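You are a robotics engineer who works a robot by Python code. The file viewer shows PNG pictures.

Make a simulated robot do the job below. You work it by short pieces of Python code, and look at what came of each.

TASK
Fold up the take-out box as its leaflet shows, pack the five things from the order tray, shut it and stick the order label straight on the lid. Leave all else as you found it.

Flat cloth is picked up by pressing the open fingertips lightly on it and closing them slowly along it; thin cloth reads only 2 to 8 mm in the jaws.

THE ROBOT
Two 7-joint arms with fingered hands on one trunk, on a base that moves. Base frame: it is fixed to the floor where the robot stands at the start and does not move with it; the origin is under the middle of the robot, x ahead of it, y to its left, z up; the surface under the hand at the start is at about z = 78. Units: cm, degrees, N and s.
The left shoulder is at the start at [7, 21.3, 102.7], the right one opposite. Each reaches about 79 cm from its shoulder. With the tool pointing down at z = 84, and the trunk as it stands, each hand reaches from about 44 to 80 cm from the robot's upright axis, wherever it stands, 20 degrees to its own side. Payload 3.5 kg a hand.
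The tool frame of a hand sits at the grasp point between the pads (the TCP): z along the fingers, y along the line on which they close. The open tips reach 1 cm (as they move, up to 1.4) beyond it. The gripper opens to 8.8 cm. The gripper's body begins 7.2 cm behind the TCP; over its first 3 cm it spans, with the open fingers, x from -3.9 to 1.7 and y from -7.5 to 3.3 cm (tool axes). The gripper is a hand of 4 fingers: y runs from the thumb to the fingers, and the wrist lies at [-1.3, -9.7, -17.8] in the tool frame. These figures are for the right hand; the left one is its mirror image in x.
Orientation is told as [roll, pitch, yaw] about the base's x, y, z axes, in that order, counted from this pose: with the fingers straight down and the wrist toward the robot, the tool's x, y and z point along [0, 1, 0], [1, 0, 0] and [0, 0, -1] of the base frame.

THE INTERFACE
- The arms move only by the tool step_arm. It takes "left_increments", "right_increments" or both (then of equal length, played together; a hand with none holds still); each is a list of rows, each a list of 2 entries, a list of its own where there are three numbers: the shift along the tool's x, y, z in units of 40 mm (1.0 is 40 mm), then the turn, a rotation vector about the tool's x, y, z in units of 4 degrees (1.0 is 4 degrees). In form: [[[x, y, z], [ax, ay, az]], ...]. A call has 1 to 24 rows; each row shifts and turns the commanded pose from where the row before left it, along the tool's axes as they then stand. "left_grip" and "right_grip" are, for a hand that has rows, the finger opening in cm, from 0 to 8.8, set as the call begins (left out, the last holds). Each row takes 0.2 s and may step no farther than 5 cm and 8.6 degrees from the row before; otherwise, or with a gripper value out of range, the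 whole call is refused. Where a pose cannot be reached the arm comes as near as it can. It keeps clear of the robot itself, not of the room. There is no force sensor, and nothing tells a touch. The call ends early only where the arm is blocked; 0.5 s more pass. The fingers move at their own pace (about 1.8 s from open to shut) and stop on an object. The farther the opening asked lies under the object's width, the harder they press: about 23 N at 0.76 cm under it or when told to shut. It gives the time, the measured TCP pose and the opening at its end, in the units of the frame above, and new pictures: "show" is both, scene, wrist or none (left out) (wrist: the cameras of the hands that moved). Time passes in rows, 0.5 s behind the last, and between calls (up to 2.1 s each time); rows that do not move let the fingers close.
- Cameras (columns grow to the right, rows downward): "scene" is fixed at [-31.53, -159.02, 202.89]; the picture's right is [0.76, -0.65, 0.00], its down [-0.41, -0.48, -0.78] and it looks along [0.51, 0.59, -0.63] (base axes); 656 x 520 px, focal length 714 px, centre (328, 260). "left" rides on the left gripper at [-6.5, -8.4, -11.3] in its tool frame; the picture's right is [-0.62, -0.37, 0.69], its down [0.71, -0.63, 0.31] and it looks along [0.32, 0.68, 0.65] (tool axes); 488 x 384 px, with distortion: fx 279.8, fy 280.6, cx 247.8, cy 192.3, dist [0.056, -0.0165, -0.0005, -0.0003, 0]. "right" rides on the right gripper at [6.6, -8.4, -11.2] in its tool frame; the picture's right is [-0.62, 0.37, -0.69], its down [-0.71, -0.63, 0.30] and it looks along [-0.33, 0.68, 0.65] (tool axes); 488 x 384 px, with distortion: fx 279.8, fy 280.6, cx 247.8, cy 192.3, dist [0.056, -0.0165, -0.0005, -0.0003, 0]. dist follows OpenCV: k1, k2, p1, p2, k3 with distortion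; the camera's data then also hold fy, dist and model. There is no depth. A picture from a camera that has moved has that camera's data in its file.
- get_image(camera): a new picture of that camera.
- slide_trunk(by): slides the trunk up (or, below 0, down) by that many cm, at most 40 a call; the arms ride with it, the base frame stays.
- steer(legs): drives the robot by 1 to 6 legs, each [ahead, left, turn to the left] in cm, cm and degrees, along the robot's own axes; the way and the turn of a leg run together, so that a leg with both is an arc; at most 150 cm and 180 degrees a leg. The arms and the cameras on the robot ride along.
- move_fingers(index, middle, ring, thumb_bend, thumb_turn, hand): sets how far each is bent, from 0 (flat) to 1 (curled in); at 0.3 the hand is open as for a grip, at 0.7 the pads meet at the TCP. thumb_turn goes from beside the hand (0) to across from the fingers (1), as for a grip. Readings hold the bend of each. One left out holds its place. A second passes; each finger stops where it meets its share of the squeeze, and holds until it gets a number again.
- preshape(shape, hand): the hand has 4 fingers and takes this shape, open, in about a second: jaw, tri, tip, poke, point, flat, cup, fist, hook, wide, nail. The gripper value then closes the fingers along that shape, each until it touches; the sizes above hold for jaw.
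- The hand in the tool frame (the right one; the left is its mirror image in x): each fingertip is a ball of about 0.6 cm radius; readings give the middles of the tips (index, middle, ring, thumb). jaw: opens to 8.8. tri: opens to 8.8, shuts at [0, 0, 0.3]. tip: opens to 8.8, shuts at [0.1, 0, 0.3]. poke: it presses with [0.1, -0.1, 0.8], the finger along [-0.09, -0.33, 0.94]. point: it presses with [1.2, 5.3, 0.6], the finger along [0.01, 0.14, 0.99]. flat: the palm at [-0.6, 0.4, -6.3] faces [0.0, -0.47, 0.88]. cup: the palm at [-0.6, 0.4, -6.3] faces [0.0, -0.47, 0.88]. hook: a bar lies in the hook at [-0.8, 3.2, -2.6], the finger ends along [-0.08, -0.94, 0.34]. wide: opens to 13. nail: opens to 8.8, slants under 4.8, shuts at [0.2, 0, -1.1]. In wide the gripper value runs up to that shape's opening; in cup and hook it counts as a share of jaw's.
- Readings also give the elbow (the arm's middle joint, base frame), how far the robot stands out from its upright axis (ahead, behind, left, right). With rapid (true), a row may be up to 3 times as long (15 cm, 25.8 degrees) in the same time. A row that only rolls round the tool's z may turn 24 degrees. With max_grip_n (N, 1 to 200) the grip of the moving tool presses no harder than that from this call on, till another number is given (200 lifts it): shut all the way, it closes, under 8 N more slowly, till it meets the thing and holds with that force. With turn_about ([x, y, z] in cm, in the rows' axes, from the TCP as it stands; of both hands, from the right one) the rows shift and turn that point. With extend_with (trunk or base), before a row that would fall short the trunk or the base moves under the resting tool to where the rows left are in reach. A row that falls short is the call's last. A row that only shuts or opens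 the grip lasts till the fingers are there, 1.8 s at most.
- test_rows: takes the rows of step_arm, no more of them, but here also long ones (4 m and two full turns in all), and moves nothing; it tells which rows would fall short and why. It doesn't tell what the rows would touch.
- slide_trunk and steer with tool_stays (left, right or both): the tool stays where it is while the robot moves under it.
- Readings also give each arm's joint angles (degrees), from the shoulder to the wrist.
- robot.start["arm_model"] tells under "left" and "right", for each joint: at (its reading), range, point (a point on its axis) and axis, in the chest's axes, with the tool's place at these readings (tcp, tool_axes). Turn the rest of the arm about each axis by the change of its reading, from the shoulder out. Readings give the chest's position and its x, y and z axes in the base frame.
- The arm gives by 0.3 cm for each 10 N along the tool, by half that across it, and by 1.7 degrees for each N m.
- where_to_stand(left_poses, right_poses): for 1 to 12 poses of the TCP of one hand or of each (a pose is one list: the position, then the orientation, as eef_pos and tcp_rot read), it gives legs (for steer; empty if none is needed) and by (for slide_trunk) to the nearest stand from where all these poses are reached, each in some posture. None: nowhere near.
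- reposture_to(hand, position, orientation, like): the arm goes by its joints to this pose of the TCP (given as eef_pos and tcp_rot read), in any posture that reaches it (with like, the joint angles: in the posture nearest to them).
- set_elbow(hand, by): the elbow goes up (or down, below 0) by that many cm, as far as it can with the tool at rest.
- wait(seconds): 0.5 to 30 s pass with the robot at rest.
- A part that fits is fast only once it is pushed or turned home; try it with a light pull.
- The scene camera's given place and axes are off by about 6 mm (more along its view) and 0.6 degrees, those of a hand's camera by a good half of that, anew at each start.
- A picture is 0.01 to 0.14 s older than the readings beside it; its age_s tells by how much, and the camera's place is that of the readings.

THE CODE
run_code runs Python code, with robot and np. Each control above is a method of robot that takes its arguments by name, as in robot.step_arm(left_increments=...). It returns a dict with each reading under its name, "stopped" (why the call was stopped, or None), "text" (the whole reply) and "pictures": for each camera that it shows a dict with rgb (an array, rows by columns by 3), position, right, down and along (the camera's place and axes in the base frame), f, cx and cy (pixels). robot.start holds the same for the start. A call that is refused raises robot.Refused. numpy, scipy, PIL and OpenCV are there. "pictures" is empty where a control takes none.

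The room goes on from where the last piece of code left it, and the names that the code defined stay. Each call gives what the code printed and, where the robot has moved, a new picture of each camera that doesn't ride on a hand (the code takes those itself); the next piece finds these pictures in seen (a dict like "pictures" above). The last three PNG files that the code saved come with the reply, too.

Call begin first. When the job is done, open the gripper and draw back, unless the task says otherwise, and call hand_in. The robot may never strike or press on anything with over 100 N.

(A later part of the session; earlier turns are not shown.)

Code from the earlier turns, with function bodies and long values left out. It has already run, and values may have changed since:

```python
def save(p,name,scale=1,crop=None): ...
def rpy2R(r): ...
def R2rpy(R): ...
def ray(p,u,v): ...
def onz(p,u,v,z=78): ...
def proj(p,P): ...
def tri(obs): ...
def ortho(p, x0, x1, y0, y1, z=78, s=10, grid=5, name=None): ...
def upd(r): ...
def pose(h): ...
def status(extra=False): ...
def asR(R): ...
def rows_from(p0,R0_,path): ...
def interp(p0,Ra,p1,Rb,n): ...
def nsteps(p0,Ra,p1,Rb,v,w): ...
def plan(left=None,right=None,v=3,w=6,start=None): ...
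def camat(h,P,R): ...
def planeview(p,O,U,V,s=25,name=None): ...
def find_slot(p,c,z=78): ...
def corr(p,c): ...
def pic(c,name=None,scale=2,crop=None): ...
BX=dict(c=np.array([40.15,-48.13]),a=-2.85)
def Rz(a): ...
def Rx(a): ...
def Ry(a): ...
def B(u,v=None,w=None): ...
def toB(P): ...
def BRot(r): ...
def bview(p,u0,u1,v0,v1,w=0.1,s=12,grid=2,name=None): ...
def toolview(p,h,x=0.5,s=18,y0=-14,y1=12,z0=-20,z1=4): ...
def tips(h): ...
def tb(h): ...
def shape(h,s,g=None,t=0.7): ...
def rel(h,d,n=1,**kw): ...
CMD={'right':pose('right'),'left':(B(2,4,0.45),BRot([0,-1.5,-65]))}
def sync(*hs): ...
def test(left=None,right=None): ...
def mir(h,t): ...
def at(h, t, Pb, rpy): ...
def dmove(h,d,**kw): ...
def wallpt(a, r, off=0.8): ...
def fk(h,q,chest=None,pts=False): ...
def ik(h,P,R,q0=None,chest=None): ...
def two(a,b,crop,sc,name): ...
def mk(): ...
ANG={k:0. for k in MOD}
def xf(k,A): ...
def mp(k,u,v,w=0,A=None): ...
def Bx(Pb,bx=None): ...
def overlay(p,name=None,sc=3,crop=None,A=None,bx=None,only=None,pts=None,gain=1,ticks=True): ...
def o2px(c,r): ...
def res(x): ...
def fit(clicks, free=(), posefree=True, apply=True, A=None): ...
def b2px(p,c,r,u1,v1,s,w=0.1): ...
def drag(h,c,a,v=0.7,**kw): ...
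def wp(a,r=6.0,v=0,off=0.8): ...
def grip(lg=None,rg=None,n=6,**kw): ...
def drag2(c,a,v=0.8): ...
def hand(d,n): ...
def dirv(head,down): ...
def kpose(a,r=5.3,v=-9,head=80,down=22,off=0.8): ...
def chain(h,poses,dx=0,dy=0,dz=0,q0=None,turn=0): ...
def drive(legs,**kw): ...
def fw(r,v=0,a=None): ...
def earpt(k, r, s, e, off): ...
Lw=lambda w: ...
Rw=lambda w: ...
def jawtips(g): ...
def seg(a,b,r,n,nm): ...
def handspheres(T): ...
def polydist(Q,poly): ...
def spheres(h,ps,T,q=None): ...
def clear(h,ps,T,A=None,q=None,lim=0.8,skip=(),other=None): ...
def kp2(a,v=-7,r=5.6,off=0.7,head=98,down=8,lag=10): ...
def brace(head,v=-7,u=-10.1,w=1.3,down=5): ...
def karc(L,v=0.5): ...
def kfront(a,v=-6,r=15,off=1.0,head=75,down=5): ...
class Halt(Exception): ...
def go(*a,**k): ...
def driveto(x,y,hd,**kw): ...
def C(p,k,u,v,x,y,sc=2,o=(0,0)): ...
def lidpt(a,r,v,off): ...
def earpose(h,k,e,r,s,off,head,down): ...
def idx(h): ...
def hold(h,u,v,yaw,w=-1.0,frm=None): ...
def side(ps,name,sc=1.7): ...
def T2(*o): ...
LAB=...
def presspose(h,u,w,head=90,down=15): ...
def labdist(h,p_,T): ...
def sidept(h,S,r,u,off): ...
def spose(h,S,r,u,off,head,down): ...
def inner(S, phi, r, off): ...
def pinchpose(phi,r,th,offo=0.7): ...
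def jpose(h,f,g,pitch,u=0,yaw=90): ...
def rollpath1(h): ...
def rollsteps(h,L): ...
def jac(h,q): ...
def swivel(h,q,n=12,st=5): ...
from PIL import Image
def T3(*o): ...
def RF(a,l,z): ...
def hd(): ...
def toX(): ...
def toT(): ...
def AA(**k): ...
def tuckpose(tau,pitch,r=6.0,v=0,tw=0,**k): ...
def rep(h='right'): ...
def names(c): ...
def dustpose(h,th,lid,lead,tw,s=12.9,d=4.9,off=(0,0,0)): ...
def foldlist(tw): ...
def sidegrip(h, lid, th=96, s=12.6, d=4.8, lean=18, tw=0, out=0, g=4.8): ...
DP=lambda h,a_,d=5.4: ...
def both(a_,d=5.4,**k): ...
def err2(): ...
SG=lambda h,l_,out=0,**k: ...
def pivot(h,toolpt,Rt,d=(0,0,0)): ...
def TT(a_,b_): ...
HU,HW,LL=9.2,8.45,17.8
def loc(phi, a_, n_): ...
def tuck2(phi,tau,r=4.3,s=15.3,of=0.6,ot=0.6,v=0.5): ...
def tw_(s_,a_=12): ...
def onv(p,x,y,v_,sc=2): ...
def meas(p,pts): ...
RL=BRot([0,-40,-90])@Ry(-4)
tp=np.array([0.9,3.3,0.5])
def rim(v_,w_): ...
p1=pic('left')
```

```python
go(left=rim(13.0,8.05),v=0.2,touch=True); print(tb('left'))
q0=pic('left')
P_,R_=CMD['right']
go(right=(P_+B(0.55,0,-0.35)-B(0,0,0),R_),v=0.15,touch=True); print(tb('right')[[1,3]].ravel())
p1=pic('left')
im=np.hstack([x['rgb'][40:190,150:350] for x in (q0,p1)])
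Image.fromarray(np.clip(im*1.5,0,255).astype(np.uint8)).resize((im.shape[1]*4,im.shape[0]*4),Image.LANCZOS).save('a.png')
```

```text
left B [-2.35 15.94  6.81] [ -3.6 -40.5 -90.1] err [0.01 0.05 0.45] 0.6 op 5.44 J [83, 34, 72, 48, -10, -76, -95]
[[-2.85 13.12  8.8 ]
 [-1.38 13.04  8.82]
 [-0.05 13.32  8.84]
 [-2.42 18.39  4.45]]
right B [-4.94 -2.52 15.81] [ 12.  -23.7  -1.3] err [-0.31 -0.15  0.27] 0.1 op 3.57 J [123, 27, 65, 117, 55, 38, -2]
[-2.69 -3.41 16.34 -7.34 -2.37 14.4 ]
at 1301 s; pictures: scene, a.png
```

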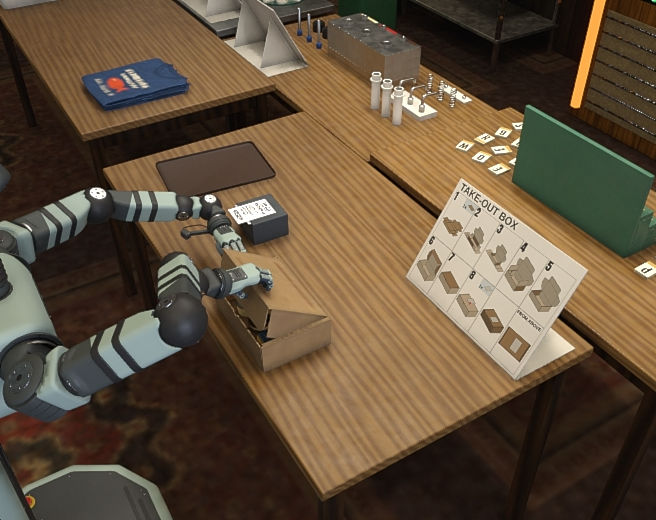

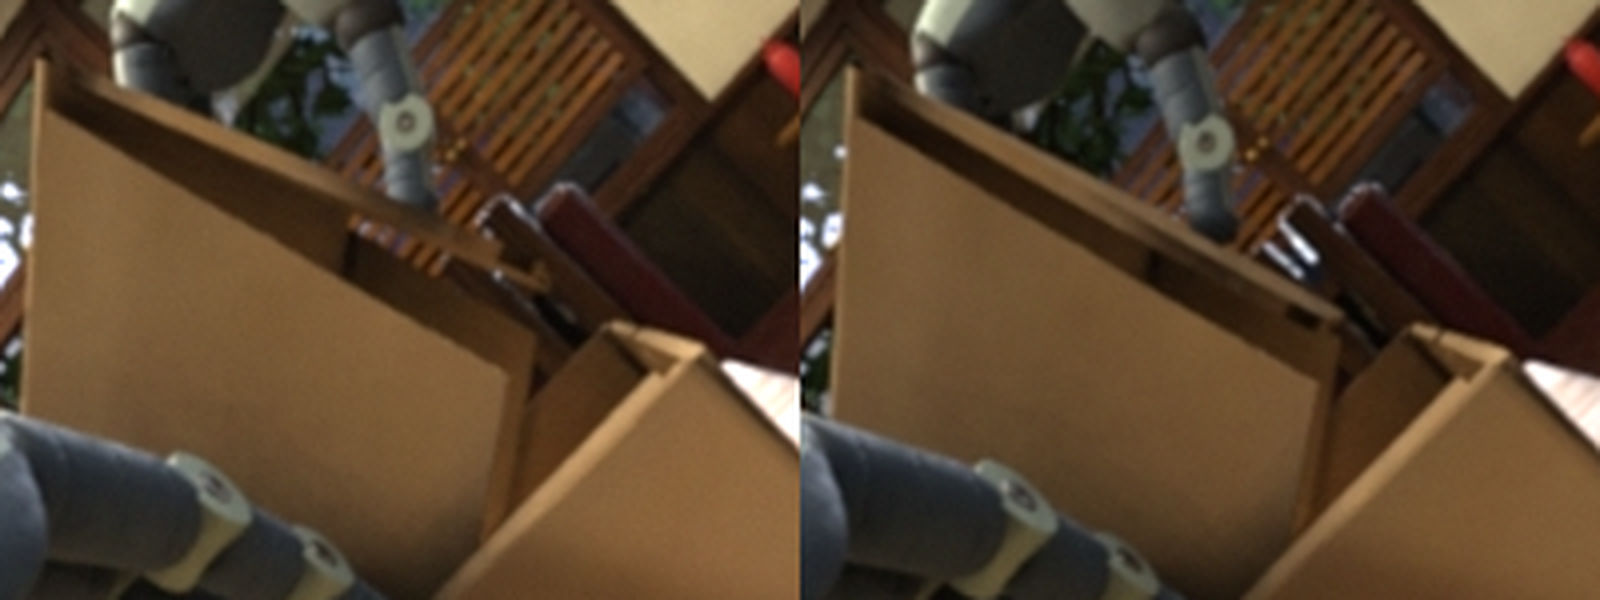

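```python
for n_,x_,y_,v_ in [('tipL',540,322,11.0),('lidL',52,68,12.2),('FL',703,352,13.1),('FR',614,325,-13.1)]: print(n_,onv(p1,150*4+x_,40*4+y_,v_,sc=4))
def swing(PR,deg):
    P_,R_=PR; Hh=B(HU,0,HW); Q=Rz(BX['a'])@Ry(-deg)@Rz(-BX['a'])
    return (Hh+Q@(P_-Hh),Q@R_)
S_=CMD['right']; S_=(S_[0].copy(),S_[1].copy())
print([np.round(toB(swing(S_,d_)[0]),1) for d_ in (0,7,14)])
if test(right=[swing(S_,d_) for d_ in (4,8,14)]):
    go(right=[swing(S_,d_) for d_ in (4,8)],v=0.25,w=1.5,touch=True); print(tb('right')[[1,3]].ravel())
    p2=pic('left')
    im=np.hstack([x['rgb'][40:190,150:350] for x in (p1,p2)])
    Image.fromarray(np.clip(im*1.5,0,255).astype(np.uint8)).resize((im.shape[1]*4,im.shape[0]*4),Image.LANCZOS).save('a.png')
```

```text
tipL [-8.   11.   10.26]
lidL [-5.79 12.2  17.99]
FL [-9.22 13.1   8.31]
FR [ -9.32 -13.1    8.4 ]
[array([-4.6, -2.4, 15.5]), array([-5.4, -2.4, 13.8]), array([-5.9, -2.4, 12. ])]
every row is in reach
right B [-5.79 -2.57 13.83] [ 12.2 -31.8  -1. ] err [-0.3  -0.19  0.28] 0.4 op 3.75 J [120, 26, 62, 122, 54, 54, 1]
[-3.49 -3.35 14.68 -8.   -2.46 12.24]
at 1303 s; pictures: scene, a.png
```

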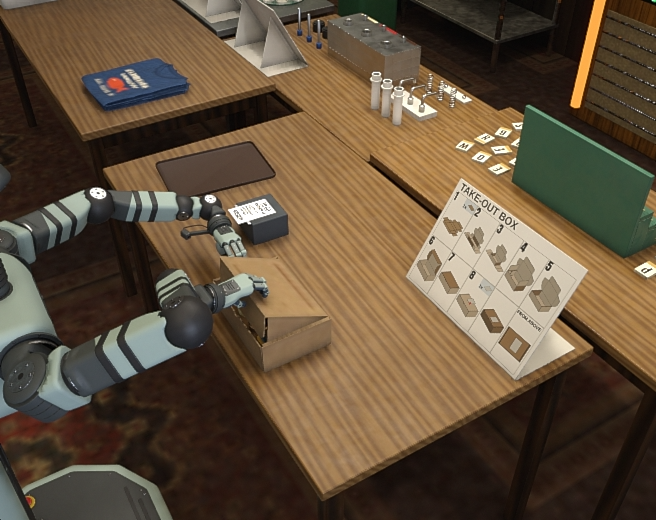

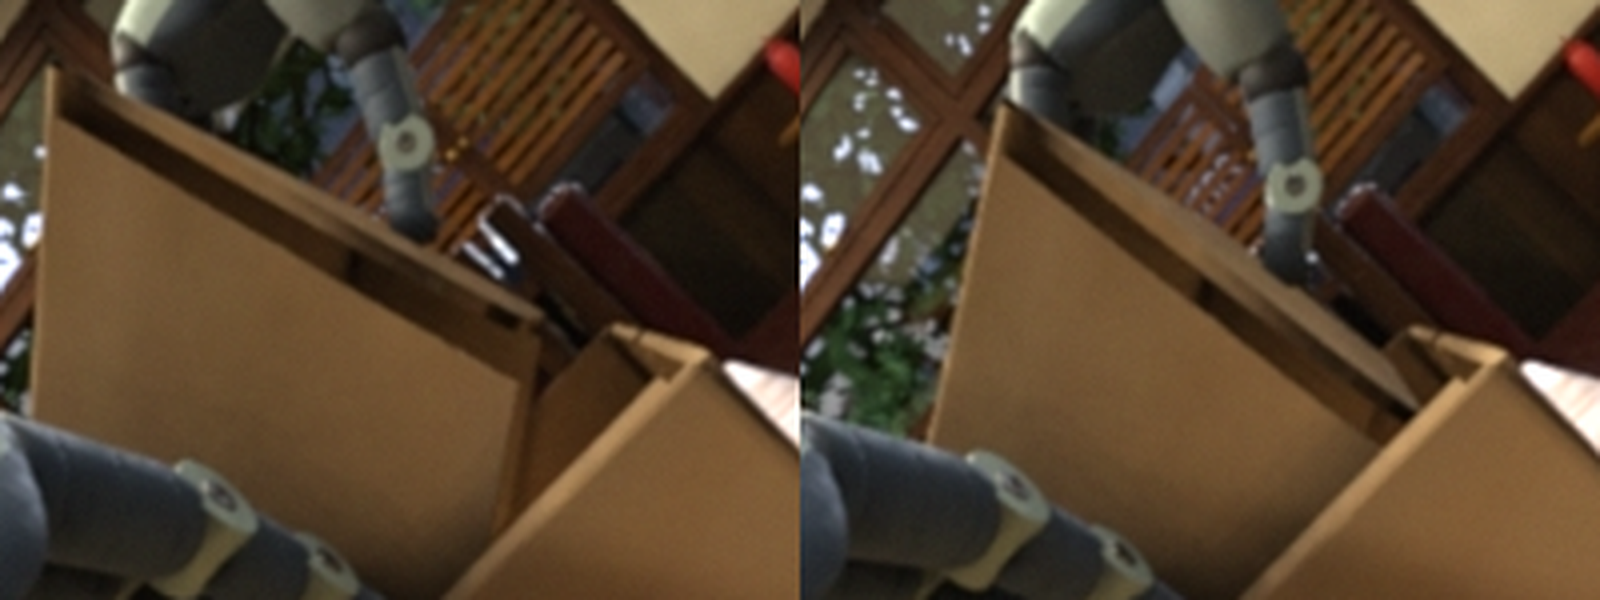

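```python
S2=(swing(S_,16)[0],swing(S_,12)[1])
if test(right=[swing(S_,12),S2]):
    go(right=[swing(S_,12),S2],v=0.25,w=1.5,touch=True); print(tb('right')[[1,3]].ravel())
    p1=pic('left')
    # keep the fingertips where they are, tilt the hand up and open it
    Ft=tb('right')[1]; 
    R_=BRot([0,-12,0])@Ry(8); 
    go(right=(B(*Ft)+[0,0,-0.1]-R_@np.array([-0.9,4.6,0.4]),R_),v=0.5,w=3,rg=8.0,touch=True); print(tb('right')[[1,3]].ravel())
    p2=pic('left'); p3=pic('right')
    im=np.hstack([x['rgb'][40:190,150:350] for x in (p1,p2)])
    Image.fromarray(np.clip(im*1.5,0,255).astype(np.uint8)).resize((im.shape[1]*4,im.shape[0]*4),Image.LANCZOS).save('a.png'); save(p3,'r.png',2)
```

```text
every row is in reach
right B [-6.32 -2.64 11.71] [ 12.6 -35.8  -1.3] err [-0.27 -0.26  0.26] 0.4 op 3.75 J [116, 25, 58, 124, 49, 65, -1]
[-4.09 -3.43 12.71 -8.42 -2.52  9.97]
right B [-8.83 -2.74 12.2 ] [  7.9 -12.1   0.1] err [-0.13 -0.14  0.03] 0.1 op 7.95 J [122, 25, 68, 119, 64, 28, 3]
[ -4.29  -3.56  12.71 -13.29  -2.71  10.98]
at 1308 s; pictures: scene, a.png, r.png
```

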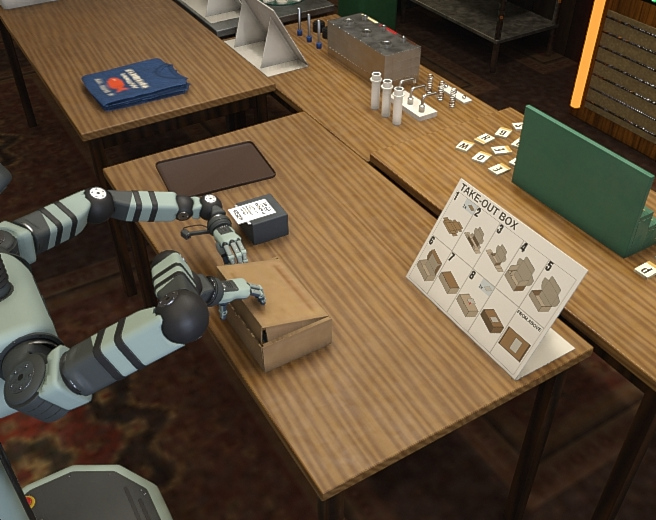

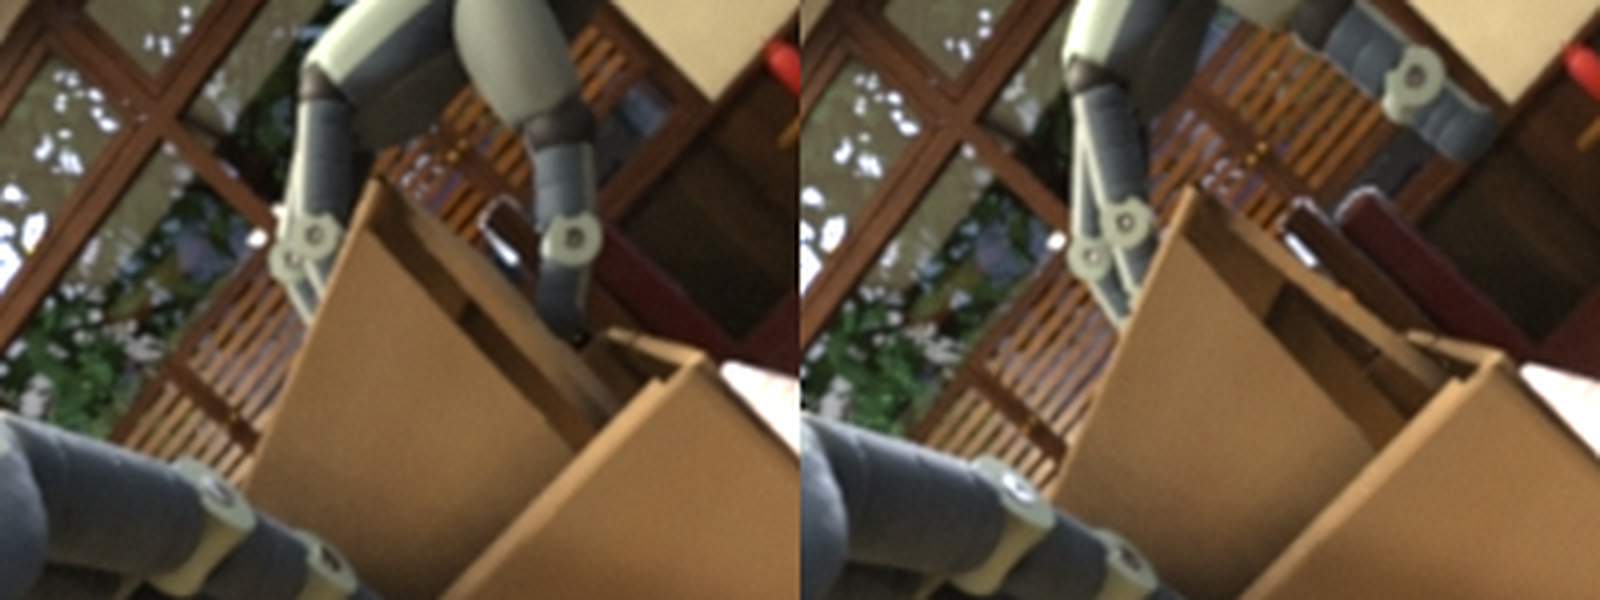

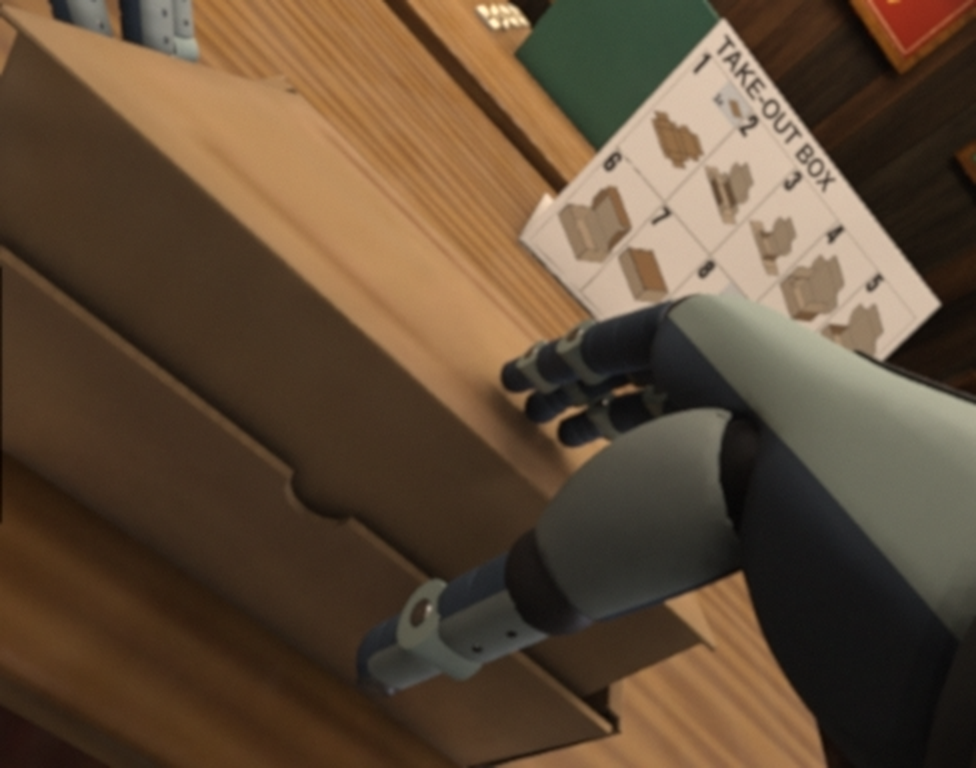

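```python
go(left=rim(13.6,10.5),v=0.5); go(left=(B(-5,22,12),BRot([0,-30,-85])),v=1.2)
R_=BRot([0,-8,0])@Ry(6); ft=np.array([-0.9,4.6,0.4])
for u_,w_ in [(-4.6,11.3),(-4.8,10.0),(-4.9,9.3),(-4.9,8.9)]:
    go(right=(B(u_,-3.5,w_)-R_@ft,R_),v=0.3,touch=True); print(tb('right')[:3].ravel())
    if (toB(pose('right')[0])-toB(CMD['right'][0]))[2]>0.5: break
p1=pic('left'); p3=pic('right'); side([p1,p3],'a.png')
```

```text
left B [-2.49 16.45  8.9 ] [ -4.  -40.  -89.8] err [-0.12 -0.04  0.09] 0.2 op 5.34 J [86, 36, 71, 50, -9, -76, -93]
left B [-4.99 21.97 12.16] [  0.2 -30.  -84.9] err [ 0.01 -0.03  0.16] 0.2 op 5.34 J [108, 49, 52, 74, -4, -62, -96]
right B [-9.16 -2.62 11.09] [ 6.  -8.1  0.3] err [ 0.07  0.03 -0.06] 0.3 op 8.01 J [121, 23, 68, 116, 65, 24, 2]
[-4.53 -2.14 11.46 -4.44 -3.54 11.35 -4.56 -4.88 11.46]
right B [-9.42 -2.8   9.84] [ 6.  -8.1  0.4] err [ 0.   -0.16 -0.01] 0.4 op 7.93 J [120, 23, 67, 117, 64, 26, 3]
[-4.8  -2.31 10.21 -4.91 -3.66 10.05 -4.82 -5.06 10.21]
right B [-9.52 -2.7   9.  ] [ 6.  -8.1  0.3] err [ 0.01 -0.05 -0.15] 0.3 op 7.96 J [118, 23, 67, 117, 64, 28, 3]
[-4.9  -2.22  9.37 -5.02 -3.53  9.13 -4.92 -4.96  9.37]
right B [-9.64 -2.66  8.75] [ 6.  -8.1  0.3] err [-0.11 -0.01  0.  ] 0.3 op 7.95 J [118, 23, 67, 117, 64, 28, 3]
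[-5.01 -2.18  9.12 -5.01 -3.51  8.98 -5.04 -4.92  9.12]
at 1316 s; pictures: scene, a.png
```

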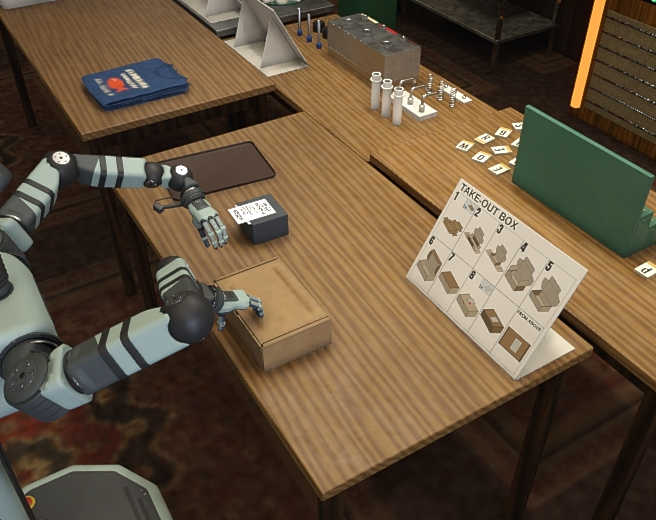

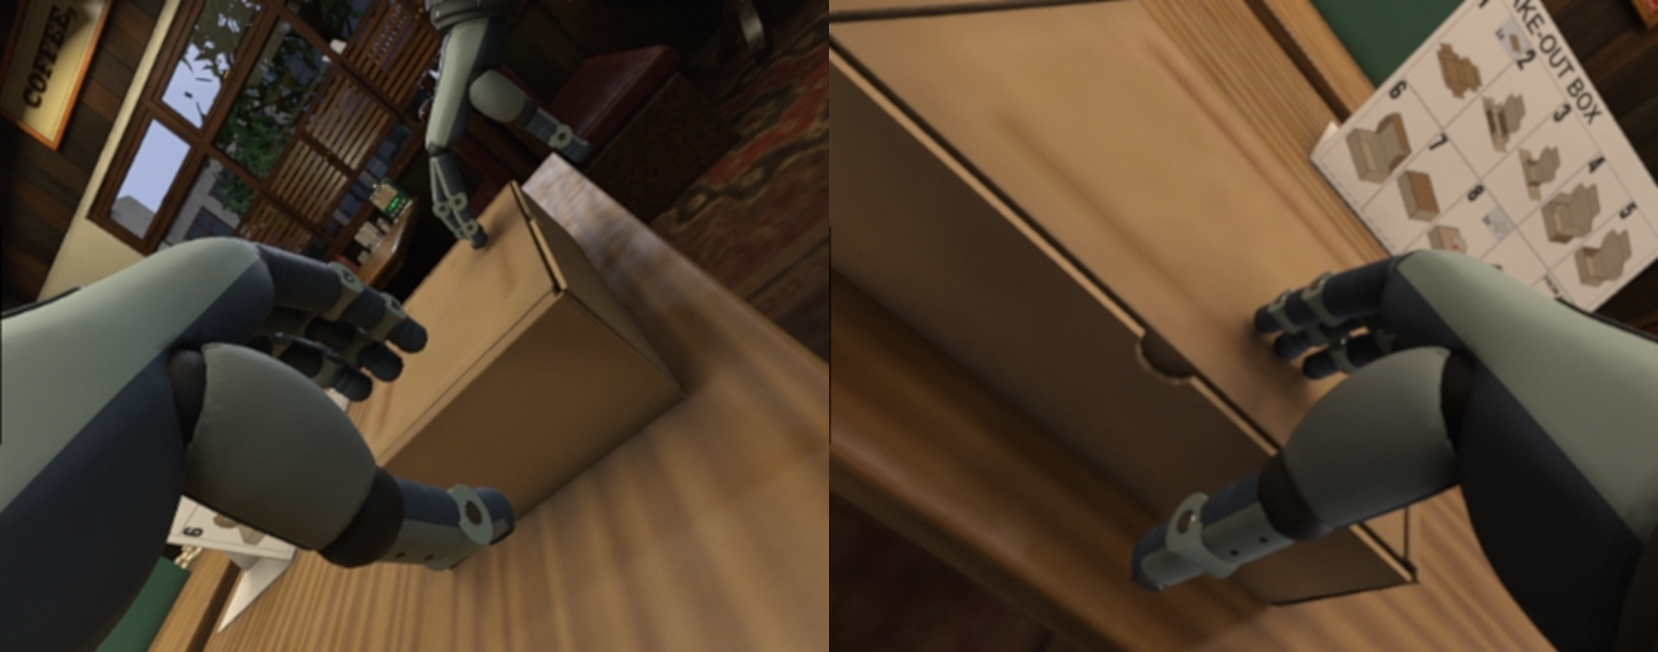

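```python
go(right=(B(-4.9,-3.5,8.6)-R_@ft,R_),v=0.2,touch=True); print(tb('right')[:3].ravel())
q0=pic('left')
go(right=(B(-5.5,-3.5,12)-R_@ft,R_),v=0.5)
q1=pic('left')
r=robot.wait(seconds=8); upd(r)
q2=pic('left')
im=np.hstack([x['rgb'][90:260,230:400] for x in (q0,q1,q2)])
Image.fromarray(np.clip(im*1.4,0,255).astype(np.uint8)).resize((im.shape[1]*3,im.shape[0]*3),Image.LANCZOS).save('a.png')
```

```text
right B [-9.52 -2.66  8.59] [ 6.  -8.1  0.3] err [ 0.   -0.01  0.14] 0.3 op 7.91 J [118, 23, 67, 117, 64, 28, 3]
[-4.9  -2.18  8.96 -4.9  -3.51  8.82 -4.93 -4.92  8.96]
right B [-10.27  -2.87  11.9 ] [ 6.  -8.   0.3] err [-0.15 -0.23  0.05] 0.3 op 8.0 J [122, 24, 69, 119, 67, 23, 5]
at 1327 s; pictures: scene, a.png
```

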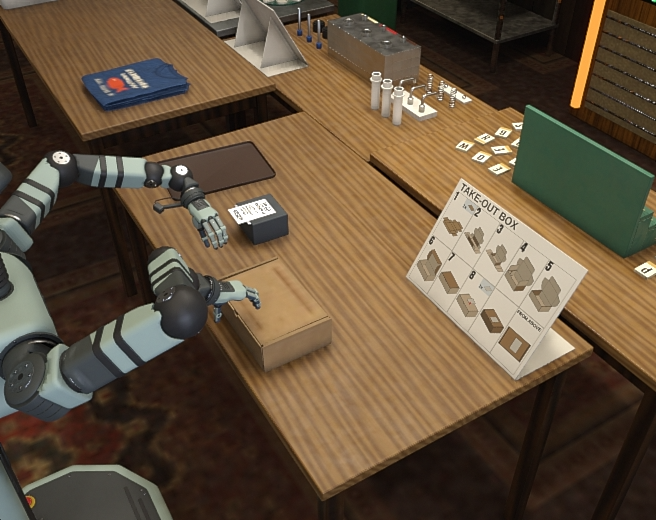

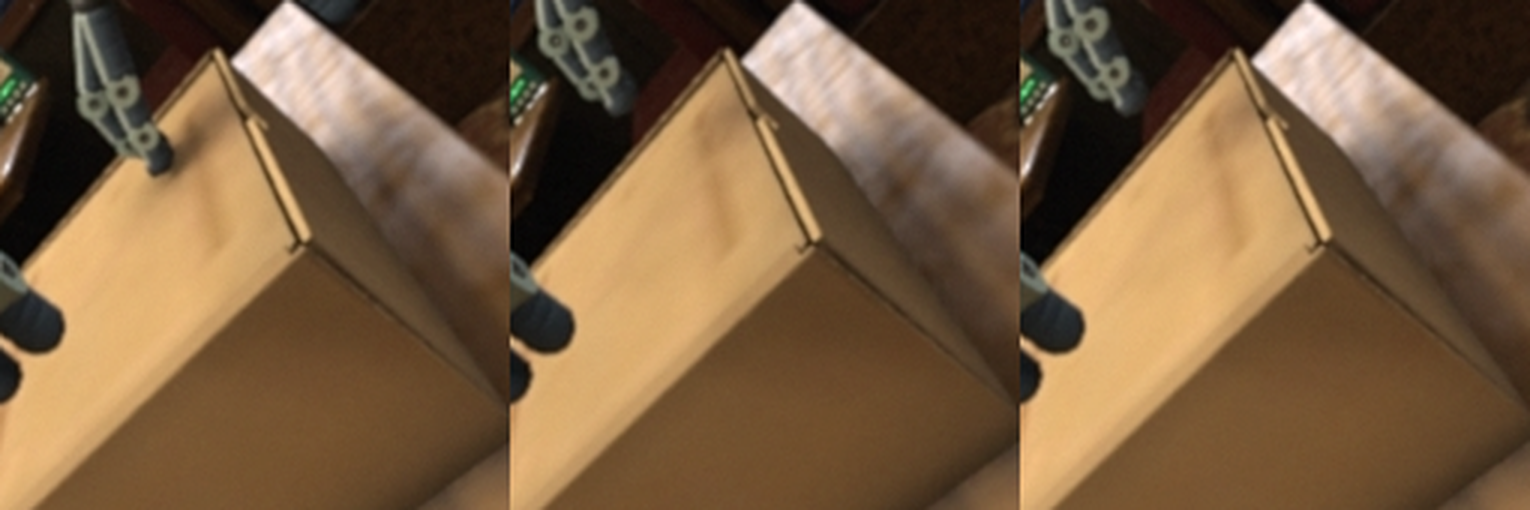

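```python
ANG.update(lid=91,T=90,DL=90,DR=90)
go(right=(B(-8,-14,22),BRot([0,-10,10])),v=2)
go(left=(B(-10,24,22),BRot([0,-15,-20])),v=2)
p=B(-52,-6,0); driveto(p[0],p[1],BX['a']); sync()
go(right=(np.array([53,-84,96.]),[0,-28,-32]),v=2)
p2=pic('right','r.png',3)
go(left=(B(0,35,13),BRot([0,-25,0])),v=2,lg=8)
p1=pic('left','l.png',3)
```

```text
right B [ -7.97 -14.06  21.97] [ 0.1 -9.8 10. ] err [ 0.03 -0.06 -0.03] 0.2 op 8.0 J [134, 46, 70, 114, 64, 7, -31]
left B [-10.    23.98  21.92] [  0.2 -15.1 -20. ] err [ 0.   -0.02 -0.08] 0.2 op 5.34 J [146, 59, 55, 122, 49, 4, -46]
[-11.72, -50.47, -9.3] None
right B [ 17.56 -28.15  17.54] [ -0.  -28.1 -22.7] err [-0.06  0.14 -0.16] 0.1 op 8.0 J [118, 24, 60, 82, 61, 36, -15]
left B [-0.12 34.78 13.26] [ -0.1 -24.9  -0.2] err [-0.12 -0.22  0.26] 0.3 op 8.11 J [145, 95, 45, 118, 41, 21, -77]
at 1340 s; pictures: scene, r.png, l.png
```

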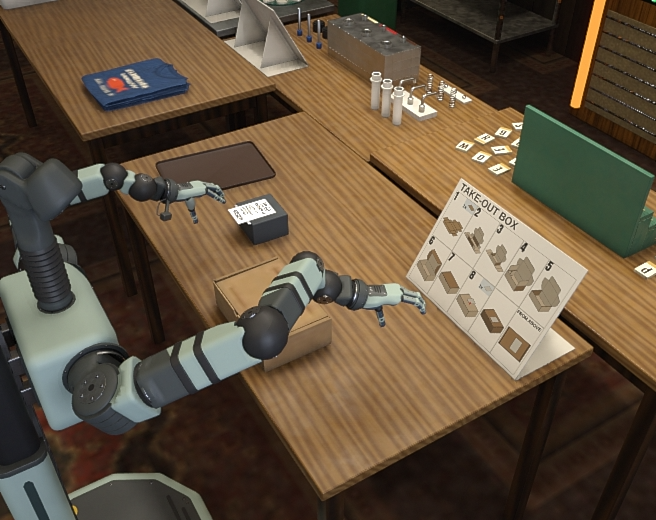

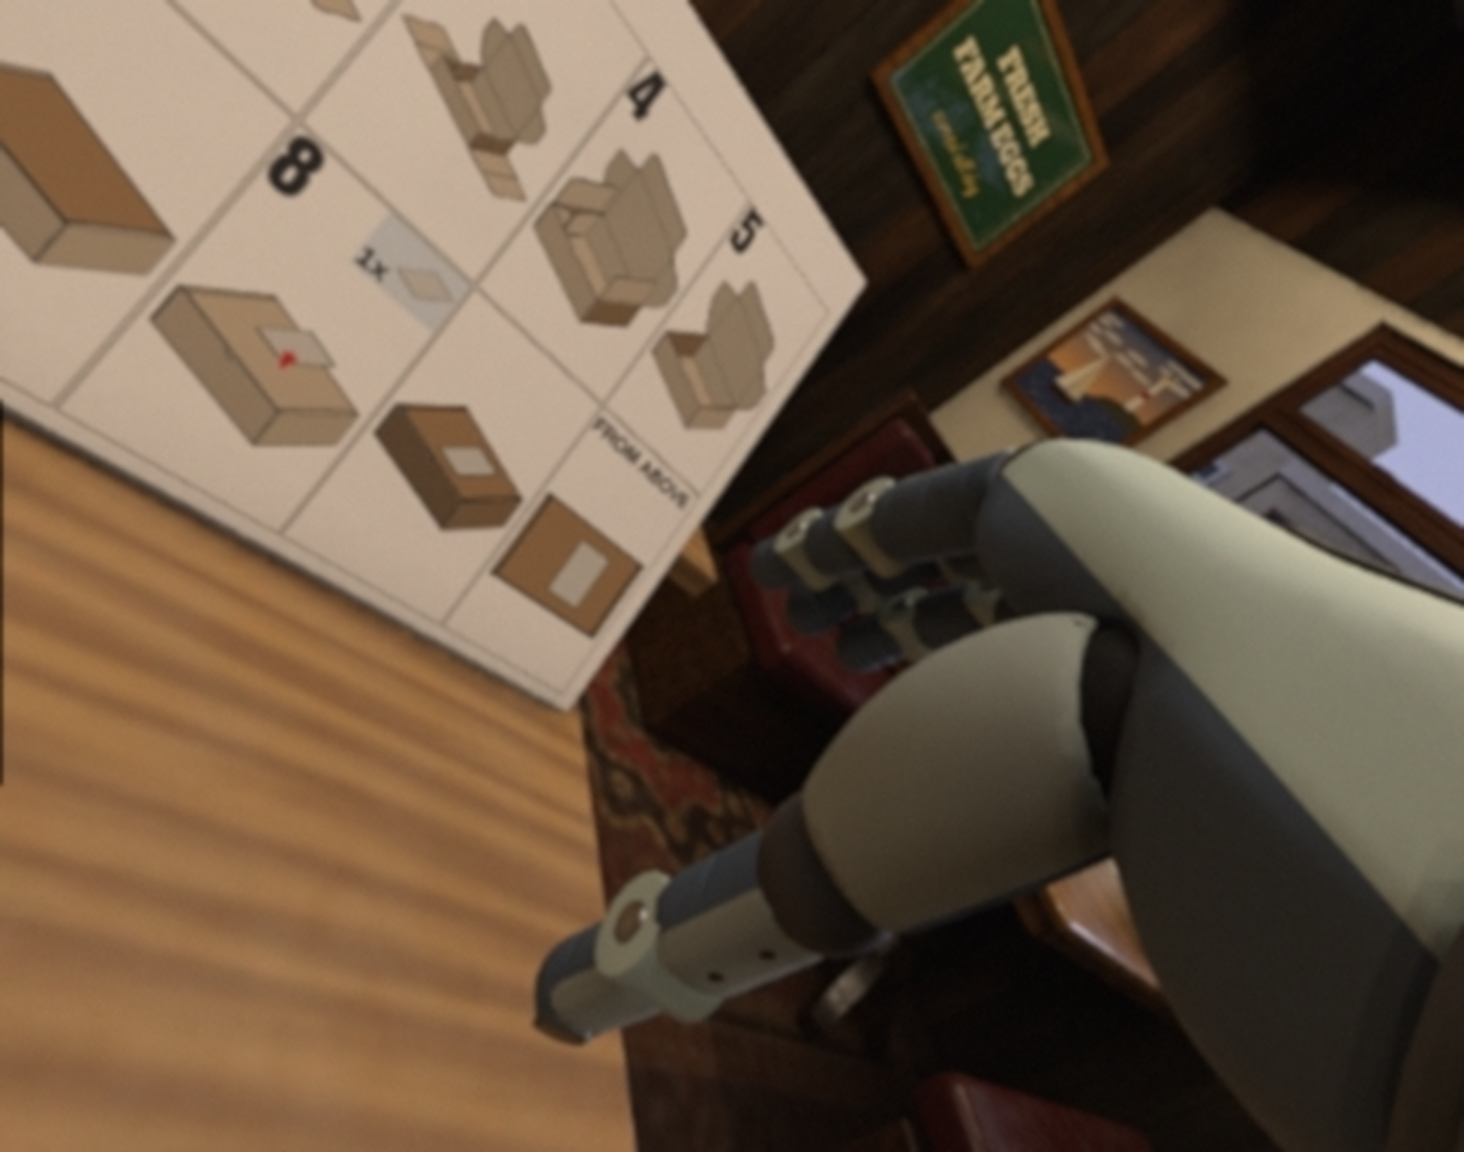

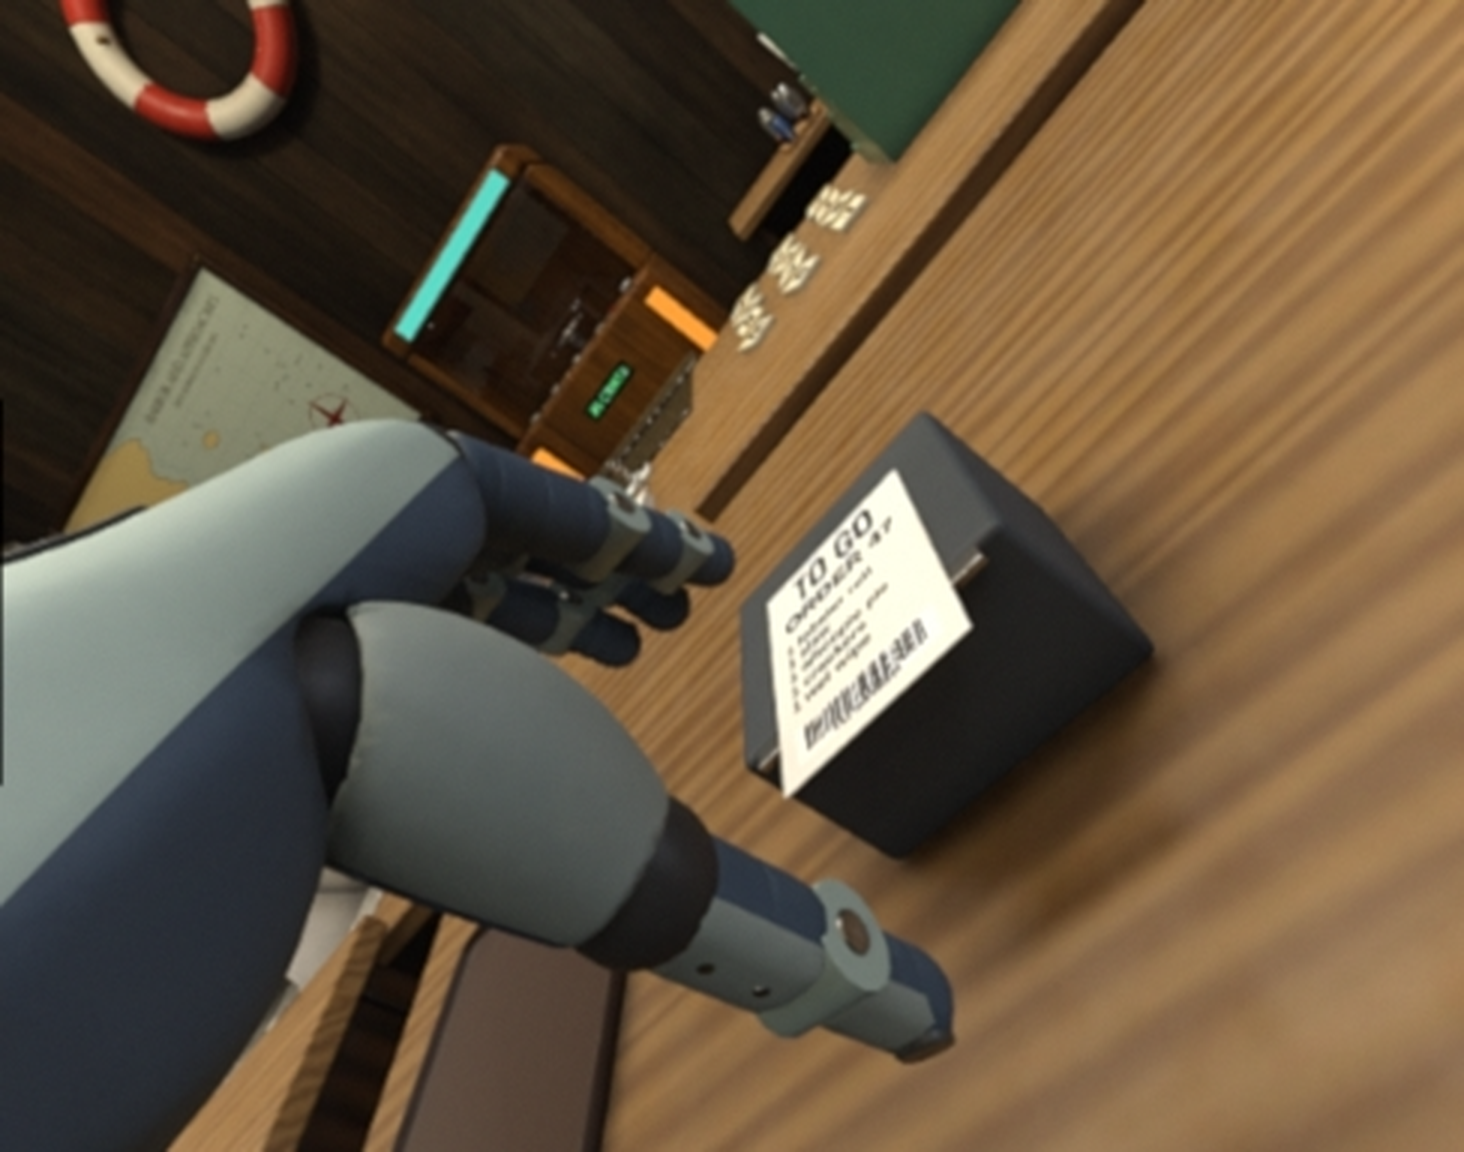

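```python
import cv2
Hh=cv2.getPerspectiveTransform(np.float32([[549,494],[642,566],[593,636],[493,571]]),np.float32([[9.3,13.4],[9.3,-13.4],[-9.3,-13.4],[-9.3,13.4]]))
x_=cv2.perspectiveTransform(np.float32([[[584,541],[608,560],[576,607],[550,589]]]),Hh)[0]; print(x_,x_.mean(0))
Hh=cv2.getPerspectiveTransform(np.float32([[465,405],[521,498],[461,499],[393,404]]),np.float32([[9.3,13.4],[9.3,-13.4],[-9.3,-13.4],[-9.3,13.4]]))
x_=cv2.perspectiveTransform(np.float32([[[477,447],[496,476],[458,476],[441,446]]]),Hh)[0]; print(x_,x_.mean(0))
save(p2,'a.png',8,crop=(110,120,230,225))
LV=[p1]
go(left=(B(14,46,14),BRot([0,-20,-70])),v=2)
LV.append(pic('left','l.png',3))
```

```text
[[ 6.03  1.39]
 [ 5.86 -5.7 ]
 [-6.15 -5.94]
 [-6.05  1.34]] [-0.08 -2.23]
[[ 5.52  2.35]
 [ 5.78 -6.22]
 [-5.41 -6.11]
 [-4.37  2.63]] [ 0.38 -1.84]
STOPPED None ['left hand out of reach, approached as far as the arm can: row 9 (row 9: the arm is stretched; short by 1.3 cm and 5.0 degrees)']
left B [ 9.59 42.62 13.62] [  0.5 -21.6 -47.8] err [-4.41 -3.38 -0.38] 22.4 op 8.11 J [99, 50, 53, 20, 1, -79, -91]
Traceback (most recent call last):
  File "code198", line 8, in <module>
    go(left=(B(14,46,14),BRot([0,-20,-70])),v=2)
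    ~~^^^^^^^^^^^^^^^^^^^^^^^^^^^^^^^^^^^^^^^^^^
  File "code64", line 6, in go
    if not ST['ok']: raise Halt('move stopped')
                     ^^^^^^^^^^^^^^^^^^^^^^^^^^
Halt: move stopped
at 1342 s; pictures: scene, a.png
```

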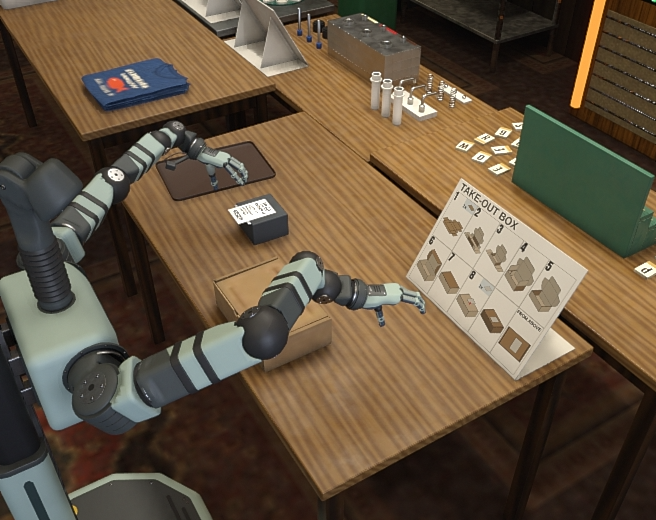

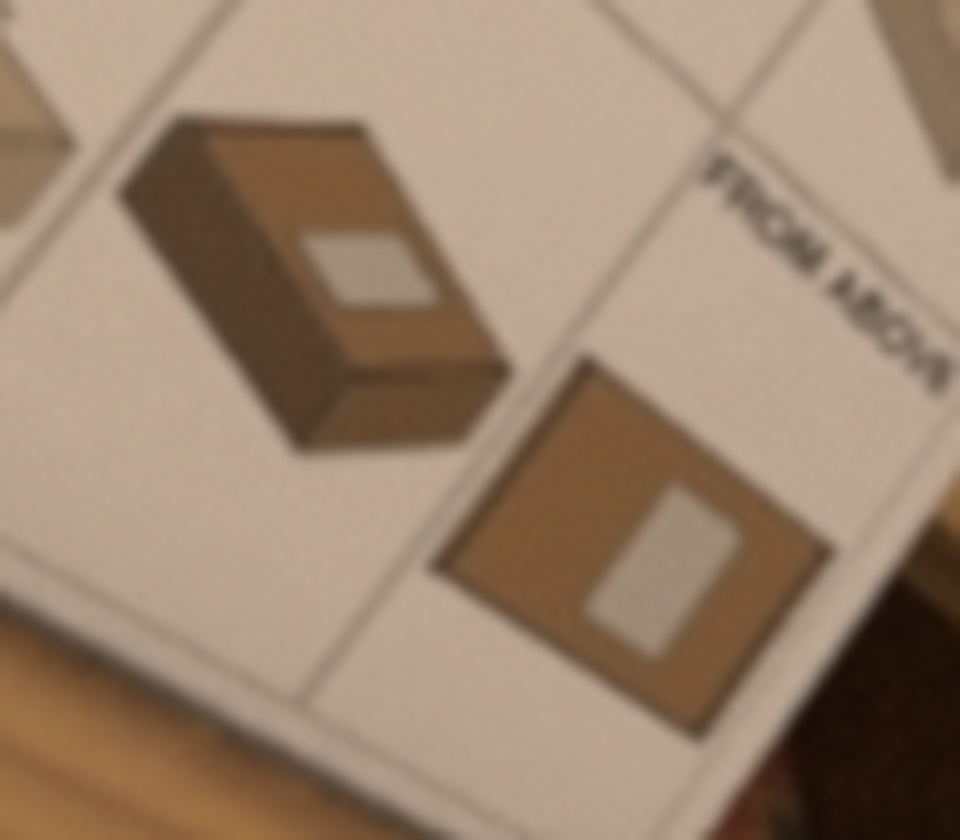

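```python
sync()
LV.append(pic('left','l.png',3))
go(right=(B(-6,-24,22),BRot([0,-5,20])),v=2.5)
```

```text
right B [ -5.9  -24.05  22.12] [ 0.3 -5.  20. ] err [ 0.1  -0.05  0.12] 0.3 op 8.0 J [141, 56, 71, 126, 66, -4, -36]
at 1344 s; pictures: scene, l.png
```

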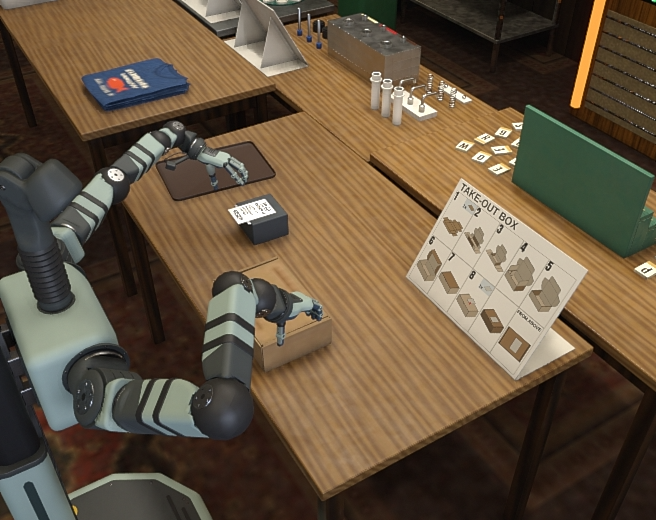

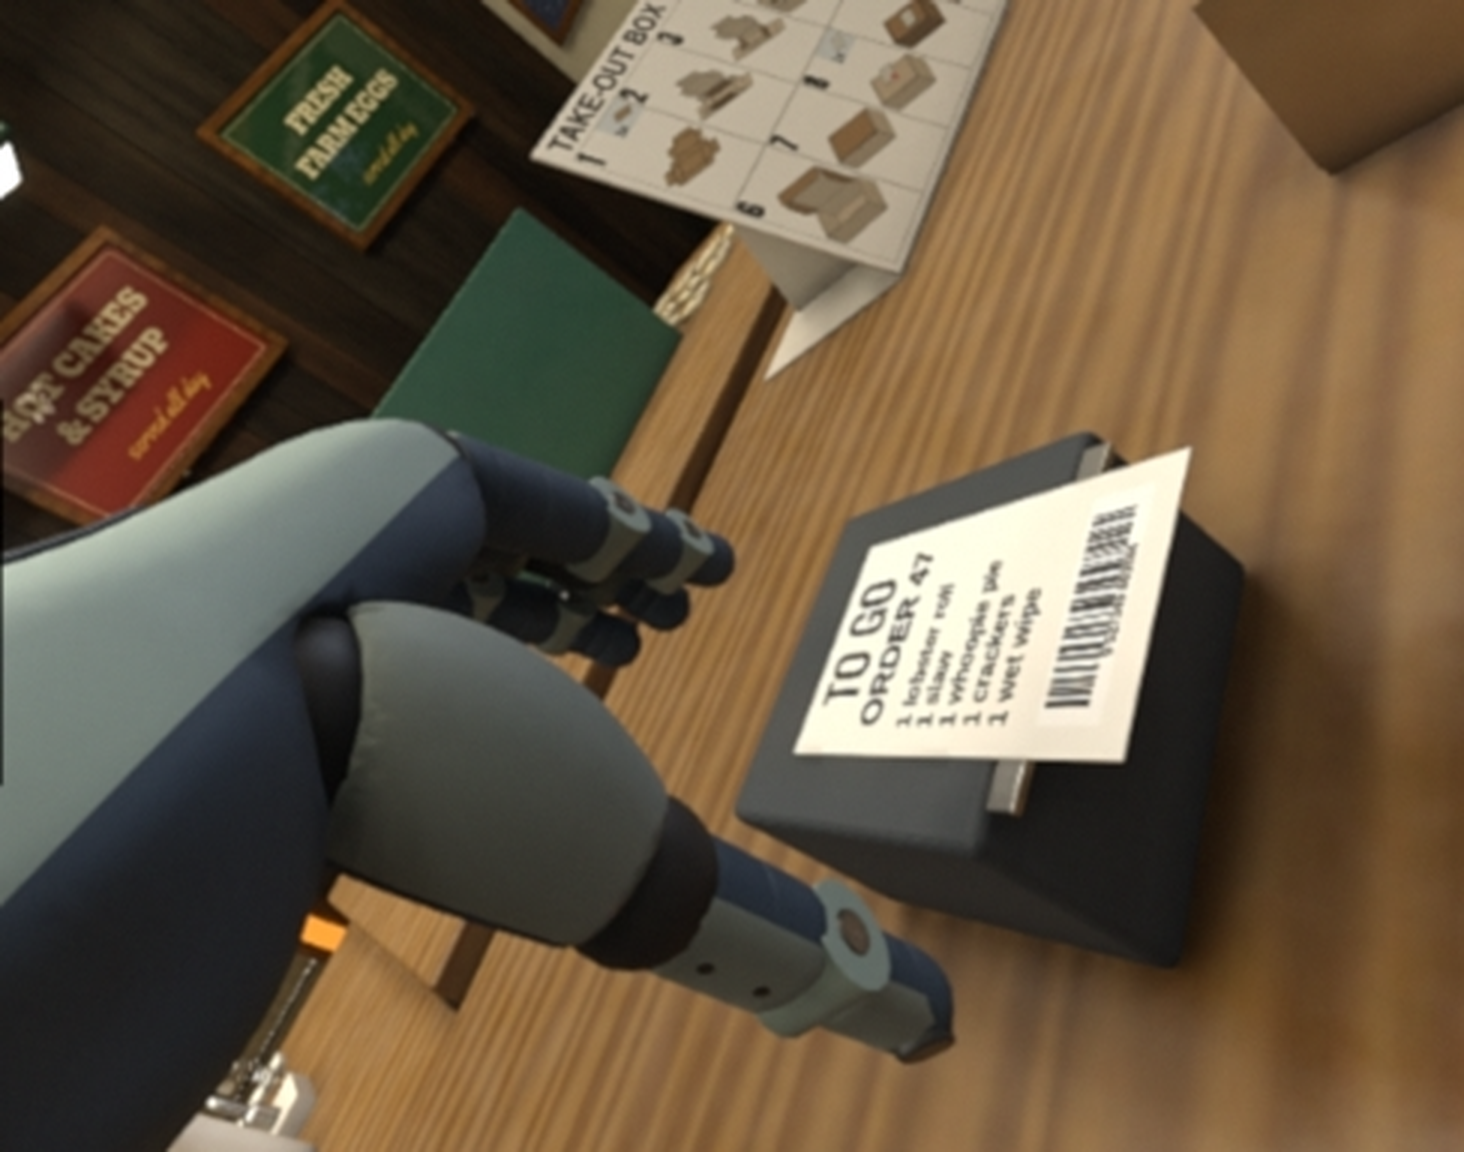

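```python
def TL(a_,b_):
    X,e_=tri([(LV[0],a_[0]/3-.33,a_[1]/3-.33),(LV[1],b_[0]/3-.33,b_[1]/3-.33)]); return X,np.round(e_,1)
LC={}
for n_,a_,b_ in [('nR',(972,627),(1191,447)),('nL',(786,796),(1124,761)),('fL',(768,603),(793,752)),('fR',(895,470),(869,546)),('barL',(762,770),(1021,812)),('barR',(987,557),(1112,445))]:
    X,e_=TL(a_,b_); LC[n_]=X; print(n_,np.round(X,2),np.round(toB(X),2),e_)
print(LAB)
d_=(LC['fL']+LC['fR']-LC['nL']-LC['nR'])/2; print(np.linalg.norm(d_),np.degrees(np.arctan2(d_[1],d_[0])), np.linalg.norm(LC['nL']-LC['nR']))
ortho(LV[1],48,70,-30,-10,z=85.6,s=40,grid=2,name='a.png')
```

```text
nR [ 52.38 -22.21  85.63] [ 6.97 32.58  7.33] [0.5 0.6]
nL [ 53.95 -14.72  85.69] [ 7.3  40.22  7.39] [1.  1.8]
fL [ 65.15 -17.11  85.79] [18.74 39.69  7.49] [0.5 0.7]
fR [ 63.58 -24.59  85.75] [18.4  32.06  7.45] [0. 0.]
barL [ 56.4  -14.07  85.58] [ 9.61 41.27  7.28] [0.9 1.6]
barR [ 54.58 -23.94  85.37] [ 9.42 31.23  7.07] [0.5 0.6]
[array([ 52.52, -22.26,  85.62]), array([ 54.01, -14.79,  85.65]), array([ 65.33, -17.11,  85.69]), array([ 63.43, -24.61,  85.84])]
11.45014514978941 -12.019728225801636 7.64884359297704
at 1344 s; pictures: a.png
```

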